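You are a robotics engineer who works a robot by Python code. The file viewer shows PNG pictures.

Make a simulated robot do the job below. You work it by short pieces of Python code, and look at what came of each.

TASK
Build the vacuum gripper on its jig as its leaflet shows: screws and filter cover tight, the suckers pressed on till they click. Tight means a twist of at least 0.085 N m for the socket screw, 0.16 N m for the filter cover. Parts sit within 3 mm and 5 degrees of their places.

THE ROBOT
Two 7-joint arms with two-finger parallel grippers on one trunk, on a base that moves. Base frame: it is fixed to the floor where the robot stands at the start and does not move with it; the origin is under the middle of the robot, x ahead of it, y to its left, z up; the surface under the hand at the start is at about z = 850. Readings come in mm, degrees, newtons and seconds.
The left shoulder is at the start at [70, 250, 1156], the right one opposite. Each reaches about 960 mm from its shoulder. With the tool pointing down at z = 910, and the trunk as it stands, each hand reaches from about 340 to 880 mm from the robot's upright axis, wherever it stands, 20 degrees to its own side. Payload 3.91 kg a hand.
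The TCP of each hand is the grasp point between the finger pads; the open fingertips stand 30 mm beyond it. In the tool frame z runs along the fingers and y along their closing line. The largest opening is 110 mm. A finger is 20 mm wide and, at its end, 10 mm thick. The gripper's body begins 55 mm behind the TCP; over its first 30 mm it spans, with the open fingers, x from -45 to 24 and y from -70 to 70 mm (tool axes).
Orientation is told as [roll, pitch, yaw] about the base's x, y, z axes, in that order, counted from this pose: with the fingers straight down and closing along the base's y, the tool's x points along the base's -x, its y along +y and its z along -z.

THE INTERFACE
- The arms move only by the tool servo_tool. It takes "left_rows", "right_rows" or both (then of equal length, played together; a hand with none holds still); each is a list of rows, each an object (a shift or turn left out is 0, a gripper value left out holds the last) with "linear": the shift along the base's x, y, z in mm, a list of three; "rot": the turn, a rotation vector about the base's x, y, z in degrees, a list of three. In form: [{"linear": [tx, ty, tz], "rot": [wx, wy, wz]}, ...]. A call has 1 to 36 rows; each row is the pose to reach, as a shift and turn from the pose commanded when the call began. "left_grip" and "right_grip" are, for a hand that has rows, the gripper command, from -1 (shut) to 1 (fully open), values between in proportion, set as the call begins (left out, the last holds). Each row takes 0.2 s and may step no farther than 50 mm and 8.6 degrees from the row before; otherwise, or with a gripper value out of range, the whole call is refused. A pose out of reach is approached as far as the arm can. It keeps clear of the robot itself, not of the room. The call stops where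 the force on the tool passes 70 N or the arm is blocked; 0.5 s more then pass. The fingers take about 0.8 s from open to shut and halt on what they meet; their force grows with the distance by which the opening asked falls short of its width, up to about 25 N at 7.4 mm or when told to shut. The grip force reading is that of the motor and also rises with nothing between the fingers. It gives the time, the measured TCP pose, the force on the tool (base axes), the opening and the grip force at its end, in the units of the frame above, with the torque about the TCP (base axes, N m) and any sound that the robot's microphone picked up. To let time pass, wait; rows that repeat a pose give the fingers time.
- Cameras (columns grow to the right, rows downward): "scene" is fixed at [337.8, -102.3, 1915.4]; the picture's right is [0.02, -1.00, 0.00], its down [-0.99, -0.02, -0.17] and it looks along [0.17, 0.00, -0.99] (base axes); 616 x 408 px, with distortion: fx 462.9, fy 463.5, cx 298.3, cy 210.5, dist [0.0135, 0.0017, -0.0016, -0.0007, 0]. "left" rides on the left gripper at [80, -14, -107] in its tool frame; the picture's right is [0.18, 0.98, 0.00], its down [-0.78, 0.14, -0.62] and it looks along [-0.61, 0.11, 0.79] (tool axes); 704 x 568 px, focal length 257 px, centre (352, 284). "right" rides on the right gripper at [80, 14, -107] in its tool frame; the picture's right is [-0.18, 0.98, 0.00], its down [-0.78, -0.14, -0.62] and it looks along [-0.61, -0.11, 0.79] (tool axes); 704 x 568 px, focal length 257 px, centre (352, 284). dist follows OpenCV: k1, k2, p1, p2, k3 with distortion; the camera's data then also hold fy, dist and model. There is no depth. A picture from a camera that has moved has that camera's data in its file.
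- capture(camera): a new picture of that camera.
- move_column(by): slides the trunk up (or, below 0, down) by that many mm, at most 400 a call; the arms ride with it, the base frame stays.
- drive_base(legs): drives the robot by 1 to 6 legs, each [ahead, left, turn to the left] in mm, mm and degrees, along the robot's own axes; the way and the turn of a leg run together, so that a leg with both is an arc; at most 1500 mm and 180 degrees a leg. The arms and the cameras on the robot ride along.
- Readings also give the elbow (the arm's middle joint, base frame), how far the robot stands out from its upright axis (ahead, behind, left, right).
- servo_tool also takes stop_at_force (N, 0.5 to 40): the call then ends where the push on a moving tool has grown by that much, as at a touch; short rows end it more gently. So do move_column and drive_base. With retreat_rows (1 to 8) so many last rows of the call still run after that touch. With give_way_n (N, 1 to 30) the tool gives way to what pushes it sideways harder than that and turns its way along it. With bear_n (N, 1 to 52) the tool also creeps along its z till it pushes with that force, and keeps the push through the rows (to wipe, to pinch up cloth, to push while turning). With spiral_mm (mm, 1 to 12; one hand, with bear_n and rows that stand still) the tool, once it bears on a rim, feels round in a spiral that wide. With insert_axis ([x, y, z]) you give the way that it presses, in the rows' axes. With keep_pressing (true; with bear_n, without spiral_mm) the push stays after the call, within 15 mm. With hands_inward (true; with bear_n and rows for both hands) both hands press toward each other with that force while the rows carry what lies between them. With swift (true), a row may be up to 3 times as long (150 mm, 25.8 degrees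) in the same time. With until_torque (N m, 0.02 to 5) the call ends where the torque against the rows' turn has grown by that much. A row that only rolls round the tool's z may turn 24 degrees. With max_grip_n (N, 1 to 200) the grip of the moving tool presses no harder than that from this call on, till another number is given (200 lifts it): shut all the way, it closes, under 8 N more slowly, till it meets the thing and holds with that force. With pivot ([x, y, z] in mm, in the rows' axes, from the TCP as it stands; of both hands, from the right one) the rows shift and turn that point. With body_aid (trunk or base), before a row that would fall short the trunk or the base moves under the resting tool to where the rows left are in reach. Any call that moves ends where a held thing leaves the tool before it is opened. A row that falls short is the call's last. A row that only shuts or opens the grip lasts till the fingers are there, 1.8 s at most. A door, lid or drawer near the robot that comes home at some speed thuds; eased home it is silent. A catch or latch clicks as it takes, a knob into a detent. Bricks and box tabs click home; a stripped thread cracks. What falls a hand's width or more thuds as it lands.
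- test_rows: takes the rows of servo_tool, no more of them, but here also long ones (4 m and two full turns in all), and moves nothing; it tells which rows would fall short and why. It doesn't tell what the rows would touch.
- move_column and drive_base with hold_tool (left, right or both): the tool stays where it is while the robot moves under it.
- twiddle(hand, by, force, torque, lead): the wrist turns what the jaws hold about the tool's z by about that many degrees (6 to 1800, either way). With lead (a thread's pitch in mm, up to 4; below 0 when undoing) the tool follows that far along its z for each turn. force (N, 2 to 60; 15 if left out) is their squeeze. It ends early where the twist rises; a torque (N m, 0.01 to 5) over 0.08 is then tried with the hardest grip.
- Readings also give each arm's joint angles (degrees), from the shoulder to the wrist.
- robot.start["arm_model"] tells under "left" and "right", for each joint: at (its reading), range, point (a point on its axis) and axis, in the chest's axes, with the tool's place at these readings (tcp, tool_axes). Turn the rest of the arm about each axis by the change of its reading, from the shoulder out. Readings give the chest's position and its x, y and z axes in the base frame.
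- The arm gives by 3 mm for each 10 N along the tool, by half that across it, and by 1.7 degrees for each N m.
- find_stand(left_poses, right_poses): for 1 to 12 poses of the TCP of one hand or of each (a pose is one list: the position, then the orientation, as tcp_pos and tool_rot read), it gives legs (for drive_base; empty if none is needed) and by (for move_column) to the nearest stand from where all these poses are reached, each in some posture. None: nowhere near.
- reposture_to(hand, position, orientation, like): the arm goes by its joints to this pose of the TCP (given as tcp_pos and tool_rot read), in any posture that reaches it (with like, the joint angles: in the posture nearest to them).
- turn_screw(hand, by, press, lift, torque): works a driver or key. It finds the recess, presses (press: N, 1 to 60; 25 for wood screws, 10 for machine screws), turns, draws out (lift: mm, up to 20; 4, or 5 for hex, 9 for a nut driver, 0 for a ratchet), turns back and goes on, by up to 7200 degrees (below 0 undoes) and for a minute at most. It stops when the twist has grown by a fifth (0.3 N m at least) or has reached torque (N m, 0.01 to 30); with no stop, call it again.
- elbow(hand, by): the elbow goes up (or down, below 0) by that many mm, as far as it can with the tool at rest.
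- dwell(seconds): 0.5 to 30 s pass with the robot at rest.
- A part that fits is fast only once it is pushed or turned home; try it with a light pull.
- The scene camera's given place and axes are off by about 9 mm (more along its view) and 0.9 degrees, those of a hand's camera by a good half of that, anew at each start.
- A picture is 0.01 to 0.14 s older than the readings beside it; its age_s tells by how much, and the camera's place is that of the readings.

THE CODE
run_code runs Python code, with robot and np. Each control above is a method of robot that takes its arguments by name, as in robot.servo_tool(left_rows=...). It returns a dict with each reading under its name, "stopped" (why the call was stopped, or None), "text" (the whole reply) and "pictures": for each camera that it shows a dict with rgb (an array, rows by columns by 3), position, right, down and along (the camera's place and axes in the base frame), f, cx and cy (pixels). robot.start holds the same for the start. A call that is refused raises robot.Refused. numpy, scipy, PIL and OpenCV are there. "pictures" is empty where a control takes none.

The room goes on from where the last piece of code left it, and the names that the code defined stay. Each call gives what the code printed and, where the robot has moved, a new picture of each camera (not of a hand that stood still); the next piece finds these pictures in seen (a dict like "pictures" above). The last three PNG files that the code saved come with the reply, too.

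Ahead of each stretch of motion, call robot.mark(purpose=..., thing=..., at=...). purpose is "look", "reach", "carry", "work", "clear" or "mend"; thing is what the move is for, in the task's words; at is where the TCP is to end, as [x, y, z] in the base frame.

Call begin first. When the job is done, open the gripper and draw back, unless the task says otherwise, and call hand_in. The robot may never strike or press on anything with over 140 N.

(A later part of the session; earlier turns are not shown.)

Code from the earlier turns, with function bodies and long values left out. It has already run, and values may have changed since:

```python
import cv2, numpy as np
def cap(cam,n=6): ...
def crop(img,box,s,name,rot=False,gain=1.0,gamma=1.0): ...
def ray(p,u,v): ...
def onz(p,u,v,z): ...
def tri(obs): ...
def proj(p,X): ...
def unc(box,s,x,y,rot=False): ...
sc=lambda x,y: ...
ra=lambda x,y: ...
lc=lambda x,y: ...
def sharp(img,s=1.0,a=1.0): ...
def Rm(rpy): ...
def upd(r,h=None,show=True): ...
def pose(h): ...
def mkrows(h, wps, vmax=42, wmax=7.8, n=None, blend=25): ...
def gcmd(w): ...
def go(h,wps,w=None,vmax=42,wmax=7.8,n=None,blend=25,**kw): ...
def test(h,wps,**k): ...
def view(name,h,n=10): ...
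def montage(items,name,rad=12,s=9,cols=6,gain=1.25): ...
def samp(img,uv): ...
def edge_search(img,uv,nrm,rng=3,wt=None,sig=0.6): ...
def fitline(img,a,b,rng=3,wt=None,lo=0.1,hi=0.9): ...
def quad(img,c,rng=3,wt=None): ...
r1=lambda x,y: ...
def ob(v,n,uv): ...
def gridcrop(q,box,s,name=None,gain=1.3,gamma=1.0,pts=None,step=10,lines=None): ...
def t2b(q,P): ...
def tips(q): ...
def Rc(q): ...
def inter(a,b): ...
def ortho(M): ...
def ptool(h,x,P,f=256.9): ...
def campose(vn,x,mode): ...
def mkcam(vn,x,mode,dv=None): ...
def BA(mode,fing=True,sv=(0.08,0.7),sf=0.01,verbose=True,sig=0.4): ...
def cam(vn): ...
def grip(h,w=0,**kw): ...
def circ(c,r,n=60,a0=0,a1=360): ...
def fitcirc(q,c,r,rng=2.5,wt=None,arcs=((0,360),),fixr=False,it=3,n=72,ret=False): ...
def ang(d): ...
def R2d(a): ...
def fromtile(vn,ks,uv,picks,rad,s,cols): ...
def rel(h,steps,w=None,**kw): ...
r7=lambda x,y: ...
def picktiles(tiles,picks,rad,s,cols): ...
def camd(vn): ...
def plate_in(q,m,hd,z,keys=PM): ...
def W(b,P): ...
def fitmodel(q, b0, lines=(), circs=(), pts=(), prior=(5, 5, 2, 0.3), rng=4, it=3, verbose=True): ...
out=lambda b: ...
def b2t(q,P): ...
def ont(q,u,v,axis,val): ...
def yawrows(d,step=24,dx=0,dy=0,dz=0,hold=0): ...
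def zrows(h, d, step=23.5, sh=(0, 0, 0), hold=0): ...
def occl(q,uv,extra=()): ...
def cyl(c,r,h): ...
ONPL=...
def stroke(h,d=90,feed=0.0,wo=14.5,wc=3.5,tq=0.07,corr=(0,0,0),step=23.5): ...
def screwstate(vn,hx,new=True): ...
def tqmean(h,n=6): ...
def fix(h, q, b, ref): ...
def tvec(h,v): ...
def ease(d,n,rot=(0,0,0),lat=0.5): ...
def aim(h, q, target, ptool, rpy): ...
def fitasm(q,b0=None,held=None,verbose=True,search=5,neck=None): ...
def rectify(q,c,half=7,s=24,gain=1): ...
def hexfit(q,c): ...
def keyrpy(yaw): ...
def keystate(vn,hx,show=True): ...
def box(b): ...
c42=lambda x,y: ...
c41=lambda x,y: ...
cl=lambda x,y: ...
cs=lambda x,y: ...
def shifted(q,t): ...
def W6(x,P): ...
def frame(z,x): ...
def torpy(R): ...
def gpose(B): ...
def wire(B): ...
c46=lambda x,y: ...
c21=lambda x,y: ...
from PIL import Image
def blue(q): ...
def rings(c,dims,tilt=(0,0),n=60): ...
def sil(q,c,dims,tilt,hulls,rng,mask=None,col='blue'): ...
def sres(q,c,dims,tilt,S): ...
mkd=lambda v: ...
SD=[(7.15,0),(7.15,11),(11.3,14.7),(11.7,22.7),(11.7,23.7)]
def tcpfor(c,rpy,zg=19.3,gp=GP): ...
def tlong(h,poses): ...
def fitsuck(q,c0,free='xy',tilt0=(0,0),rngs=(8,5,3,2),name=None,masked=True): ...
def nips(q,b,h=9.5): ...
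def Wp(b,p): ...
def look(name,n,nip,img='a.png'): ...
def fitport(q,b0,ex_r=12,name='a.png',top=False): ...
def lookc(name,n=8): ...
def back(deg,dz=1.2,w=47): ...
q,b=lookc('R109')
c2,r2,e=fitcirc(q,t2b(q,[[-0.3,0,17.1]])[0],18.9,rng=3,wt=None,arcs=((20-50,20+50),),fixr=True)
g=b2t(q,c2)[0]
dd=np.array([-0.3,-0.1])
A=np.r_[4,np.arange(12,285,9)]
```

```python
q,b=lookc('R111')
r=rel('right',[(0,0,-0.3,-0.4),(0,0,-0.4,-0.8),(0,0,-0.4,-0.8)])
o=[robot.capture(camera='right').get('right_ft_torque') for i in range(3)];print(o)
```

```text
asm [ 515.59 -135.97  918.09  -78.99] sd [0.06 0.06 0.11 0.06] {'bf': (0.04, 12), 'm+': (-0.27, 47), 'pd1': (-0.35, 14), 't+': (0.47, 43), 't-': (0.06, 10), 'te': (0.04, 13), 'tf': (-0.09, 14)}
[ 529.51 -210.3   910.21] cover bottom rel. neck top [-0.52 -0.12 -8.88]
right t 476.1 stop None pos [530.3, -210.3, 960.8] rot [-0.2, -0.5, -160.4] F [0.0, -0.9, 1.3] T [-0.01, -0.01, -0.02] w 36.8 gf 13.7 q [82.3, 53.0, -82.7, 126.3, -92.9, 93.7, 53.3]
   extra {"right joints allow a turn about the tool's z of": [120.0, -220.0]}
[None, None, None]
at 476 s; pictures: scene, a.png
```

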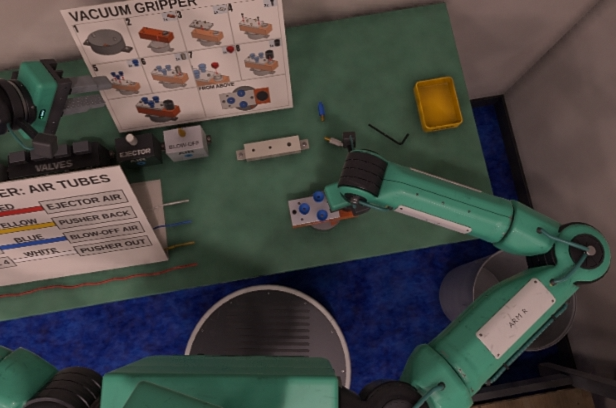

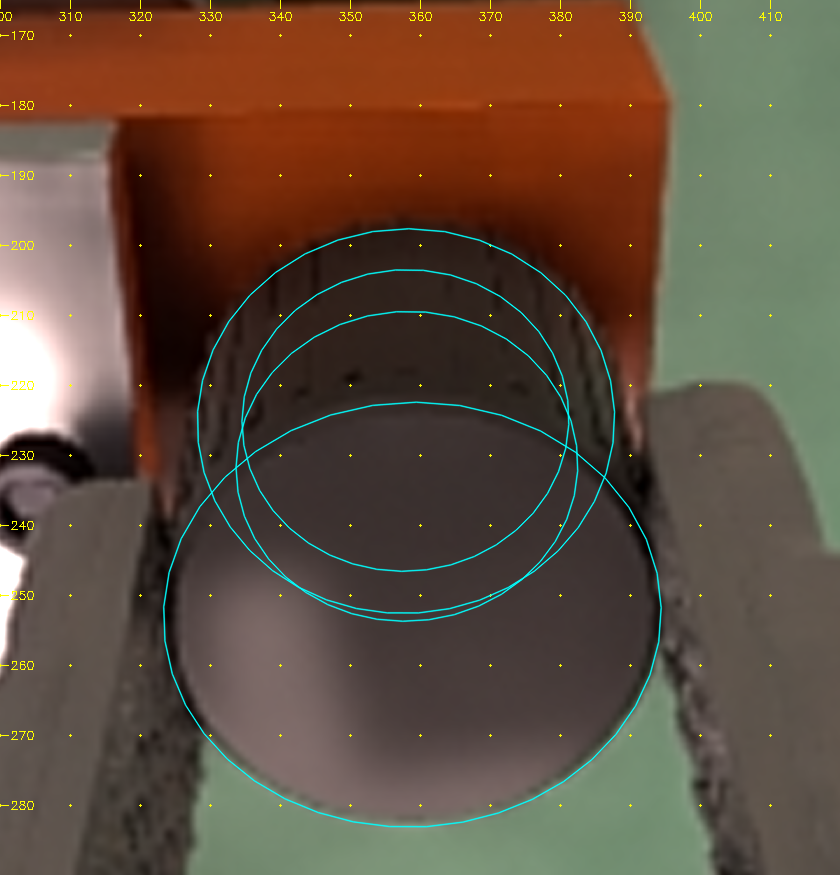

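```python
r=rel('right',[(0,0,-0.3,-a) for a in np.arange(0.35,10,0.35)],until_torque=0.25)
view('R112','right',8)
a=gridcrop(cam('R111'),(315,185,405,260),7,None,gain=3.5);b_=gridcrop(cam('R112'),(315,185,405,260),7,None,gain=3.5);Image.fromarray(np.hstack([a,b_])).save('a.png')
```

```text
right t 483.0 stop stopped in row 21 (right hand): the torque grew by the amount asked; the commanded pose is now the measured one pos [529.8, -210.1, 960.7] rot [-0.2, -0.5, -166.7] F [-0.6, -0.2, -0.3] T [0.02, -0.03, 0.01] w 36.8 gf 13.7 q [82.0, 53.0, -82.4, 126.3, -92.8, 93.9, 59.8]
   extra {"right joints allow a turn about the tool's z of": [110.0, -230.0], 'stopped in row 21 (right hand)': 'the torque grew by the amount asked; the commanded pose is now the measured one'}
at 483 s; pictures: scene, right, a.png
```

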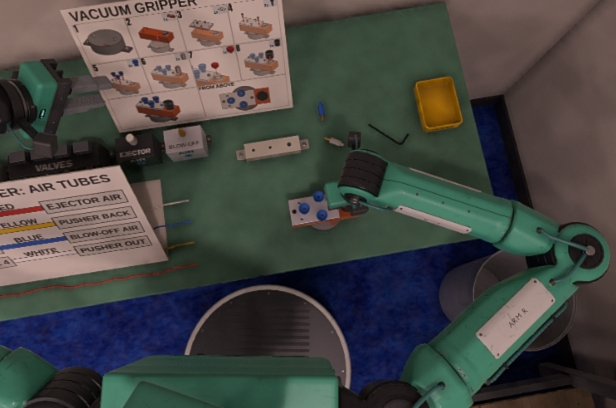

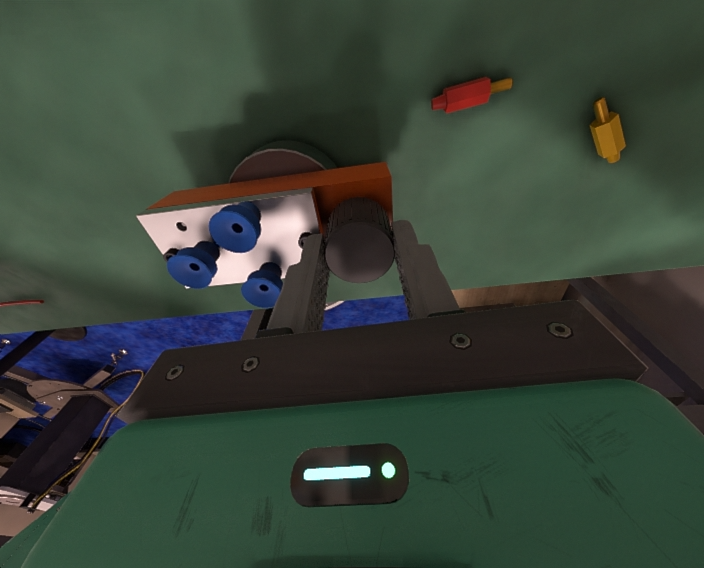

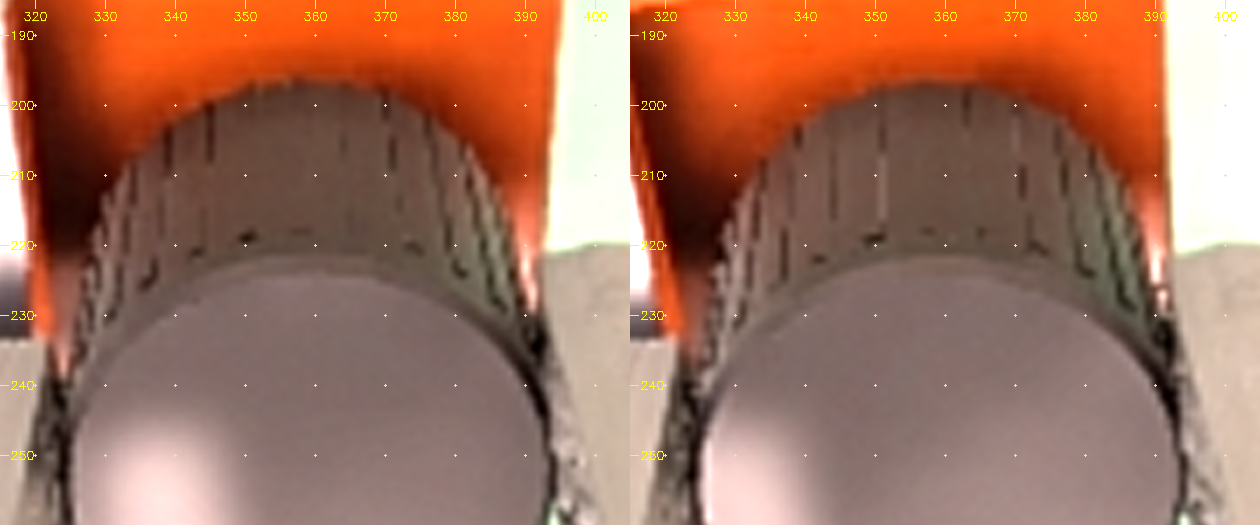

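```python
r=rel('right',[(0,0,-0.3,-a) for a in (0.35,0.7,1.0,1.25,1.5)])
o=tqmean('right',2)
```

```text
right t 484.3 stop None pos [529.7, -211.0, 961.8] rot [0.0, -0.6, -168.0] F [-0.3, -1.6, -0.4] T [-0.02, -0.03, 0.18] w 36.8 gf 13.8 q [82.0, 53.0, -82.4, 126.3, -92.8, 93.9, 61.1]
   extra {"right joints allow a turn about the tool's z of": [110.0, -230.0]}
Tz [0.14 0.14] mean [0.03, -0.015, 0.14, -0.14, -0.965, 0.095, 36.8]
at 485 s; pictures: scene
```

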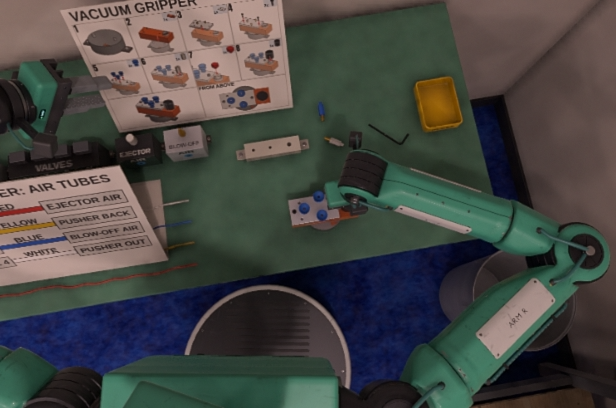

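```python
r=rel('right',[(0,0,-0.2,-a) for a in np.arange(0.45,7.3,0.45)],until_torque=0.15)
view('R113','right',8)
a=gridcrop(cam('R112'),(315,185,405,260),7,None,gain=3.5);b_=gridcrop(cam('R113'),(315,185,405,260),7,None,gain=3.5);Image.fromarray(np.hstack([a,b_])).save('a.png')
```

```text
right t 488.8 stop stopped in row 8 (right hand): the torque grew by the amount asked; the commanded pose is now the measured one pos [529.8, -210.9, 961.7] rot [-0.2, -0.5, -171.1] F [-0.5, -0.4, -1.4] T [-0.01, -0.06, 0.02] w 36.8 gf 13.8 q [81.9, 52.9, -82.2, 126.3, -92.8, 94.0, 64.0]
   extra {"right joints allow a turn about the tool's z of": [110.0, -230.0], 'stopped in row 8 (right hand)': 'the torque grew by the amount asked; the commanded pose is now the measured one'}
at 489 s; pictures: scene, right, a.png
```

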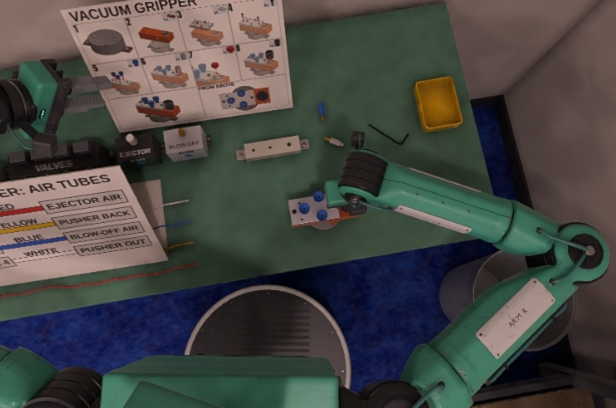

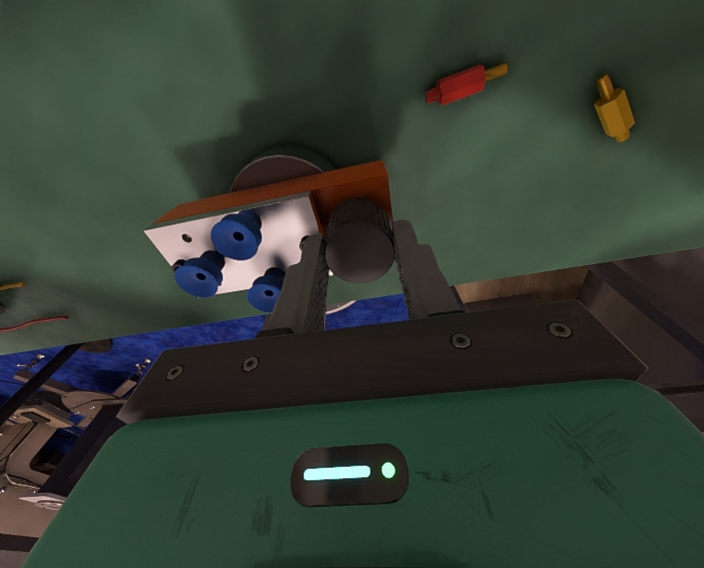

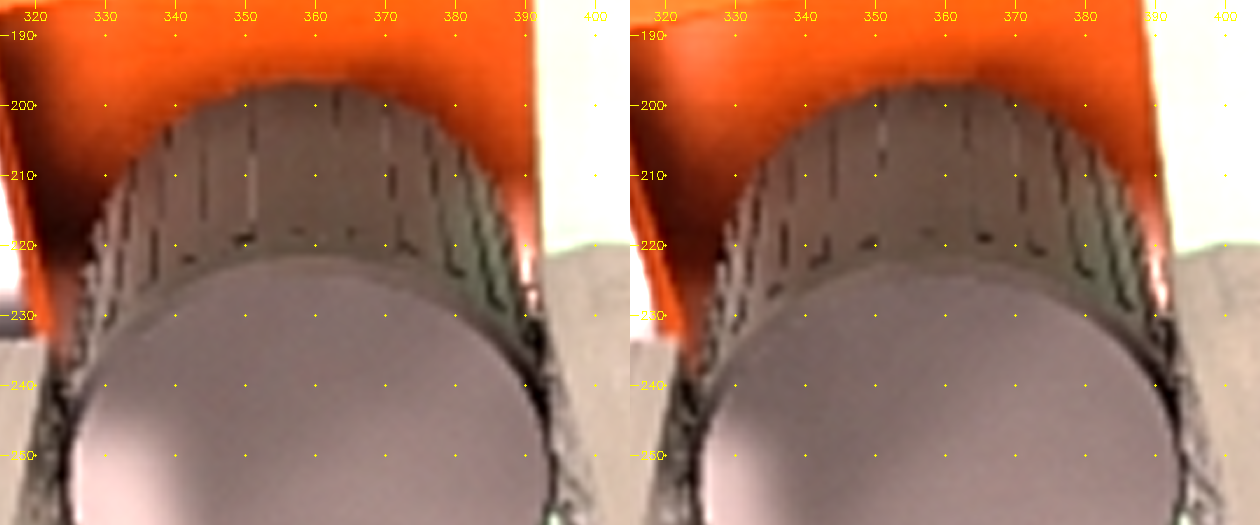

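```python
robot.mark(purpose='clear',thing='filter cover',at=[585,-300,1080])
r=rel('right',[(0,0,0),(0,0,3),(0,0,14),(0,0,28)],w=56,max_grip_n=200)
view('R114','right',8)
p,e=pose('right')
r=go('right',[(p+[6,-8,30],[0,0,-171]),([585,-300,1080],[0,0,-171])],w=80)
view('R115','right',8);view('S21','scene',8)
q=cam('R114');ONPL['neck']=((75.6,0,-8),19.5,34)
b=fitasm(q)
for nm,n_ in(('n1',[-21.1,0,0]),('n2',[13.95,20.6,0]),('n3',[13.95,-20.6,0])):
    x=fitsuck(q,Wp(b,n_),free='xyz',rngs=(2,2));print(nm,x[:3]-Wp(b,n_))
L=[np.vstack([proj(q,r_),proj(q,r_[:1])]) for n_ in([-21.1,0,0],[13.95,20.6,0],[13.95,-20.6,0]) for r_ in rings(Wp(b,n_),[SD[0],SD[4]])]+[proj(q,W(b,circ([75.6,0,z],18.9,40))) for z in(-8,25.5)]
gridcrop(q,(150,125,430,290),4,'a.png',gain=1.8,step=20,lines=L)
print(cam('S0')['rgb'].shape)
A_=gridcrop(cam('S0'),(120,30,500,300),2.2,None,gain=1.4,step=50);B_=gridcrop(cam('S21'),(120,30,500,300),2.2,None,gain=1.4,step=50);Image.fromarray(np.vstack([A_,B_])).save('b.png')
gridcrop(cam('S21'),(200,70,380,240),6,'c.png',gain=1.4,step=50);
```

```text
right t 490.2 stop None pos [531.3, -208.9, 989.0] rot [-0.2, -0.6, -171.1] F [0.1, 0.2, 0.0] T [0.01, 0.02, 0.01] w 56.0 gf 0.1 q [84.3, 52.7, -80.1, 126.0, -89.2, 96.5, 64.2]
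   extra {"right joints allow a turn about the tool's z of": [100.0, -230.0]}
right t 491.8 stop None pos [583.0, -300.5, 1079.6] rot [-0.1, 0.0, -171.1] F [-0.2, 0.3, 0.5] T [-0.01, 0.03, 0.0] w 79.8 gf 0.0 q [91.0, 59.7, -73.7, 114.7, -82.3, 105.2, 47.2]
   extra {"right joints allow a turn about the tool's z of": [120.0, -220.0]}
asm [ 516.21 -134.86  918.43  -79.7 ] sd [0.07 0.07 0.15 0.07] {'bf': (0.0, 9), 'm+': (-0.34, 46), 'pd1': (-0.13, 15), 't+': (0.32, 43), 't-': (0.12, 19), 'te': (-0.01, 15), 'tf': (-0.04, 13)}
sucker [ 512.07 -113.18  917.87   -0.     -0.  ] sd [0.26 0.26 0.43 0.01 0.01] res 0.12 78
n1 [-0.37  0.92 -0.57]
sucker [ 539.16 -144.69  919.32   -0.     -0.  ] sd [0.18 0.17 0.4  0.01 0.01] res 0.11 69
n2 [0.18 0.21 0.88]
sucker [ 498.01 -151.49  918.51   -0.     -0.  ] sd [11.66  7.05 19.26  0.01  0.01] res 0.01 3
n3 [-0.42  0.78  0.07]
(408, 616, 3)
at 492 s; pictures: scene, right, a.png, b.png, c.png
```

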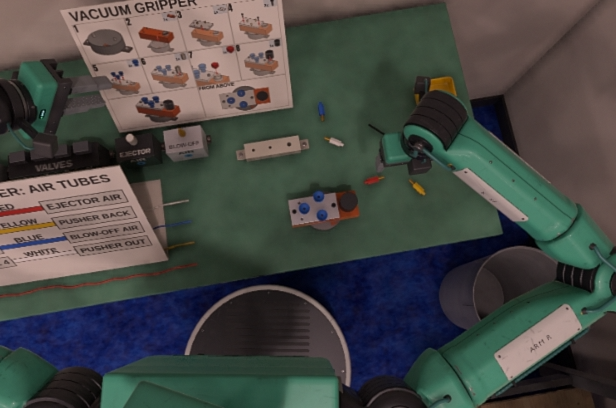

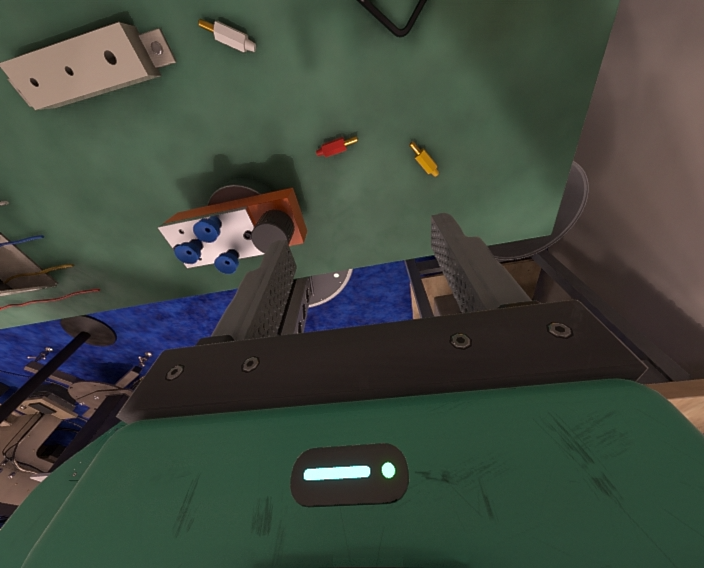

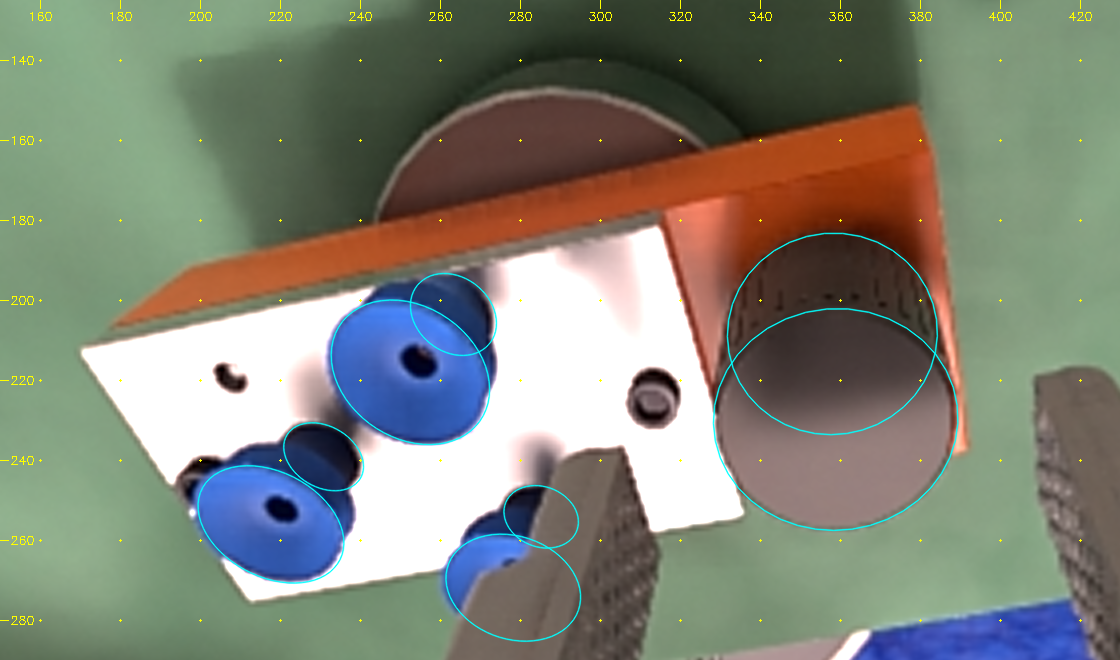

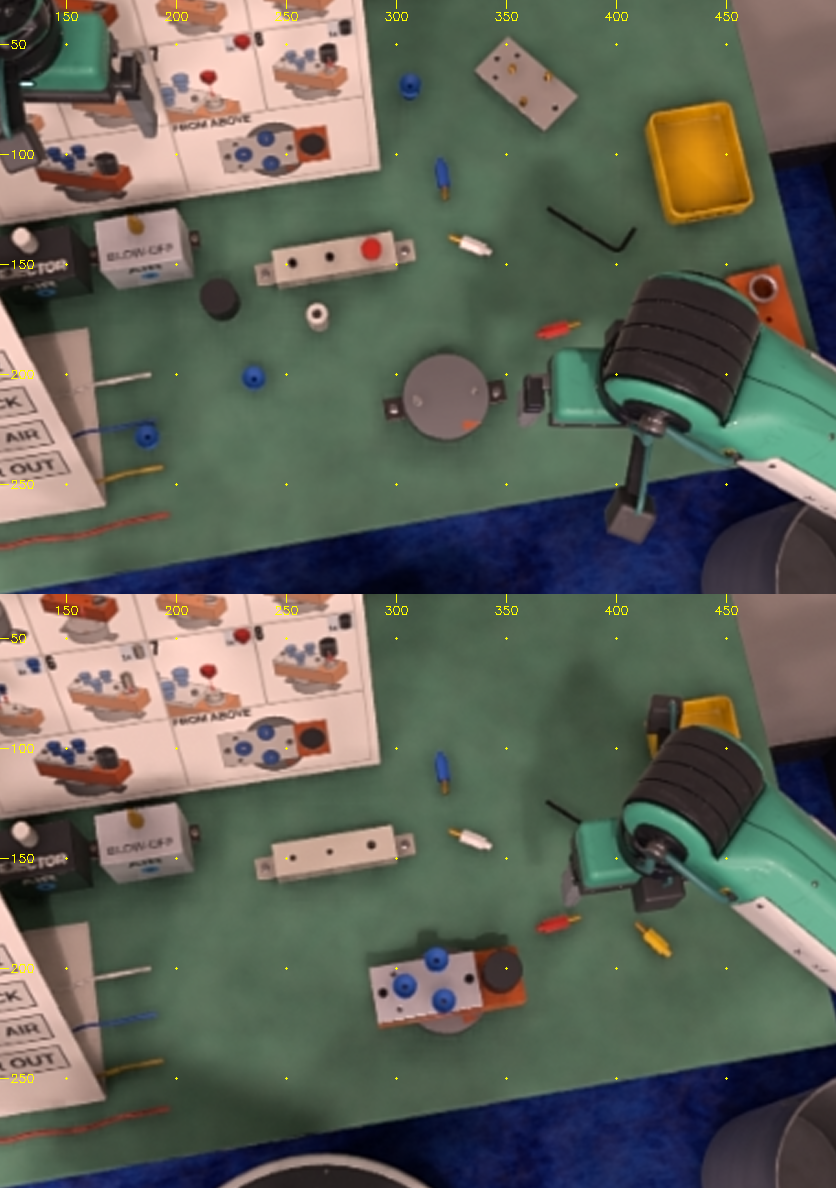

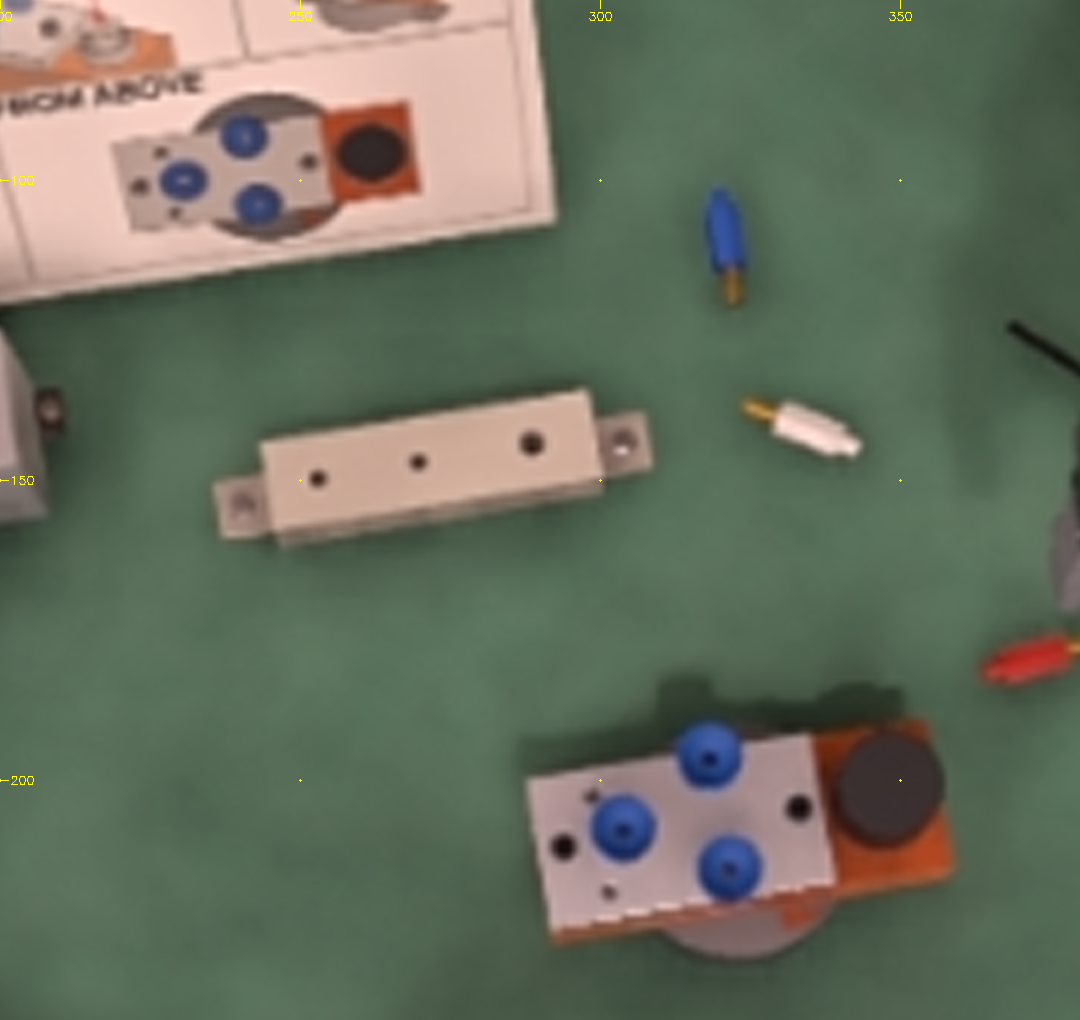

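Request:
hand_in()

```text
Handed in.
```

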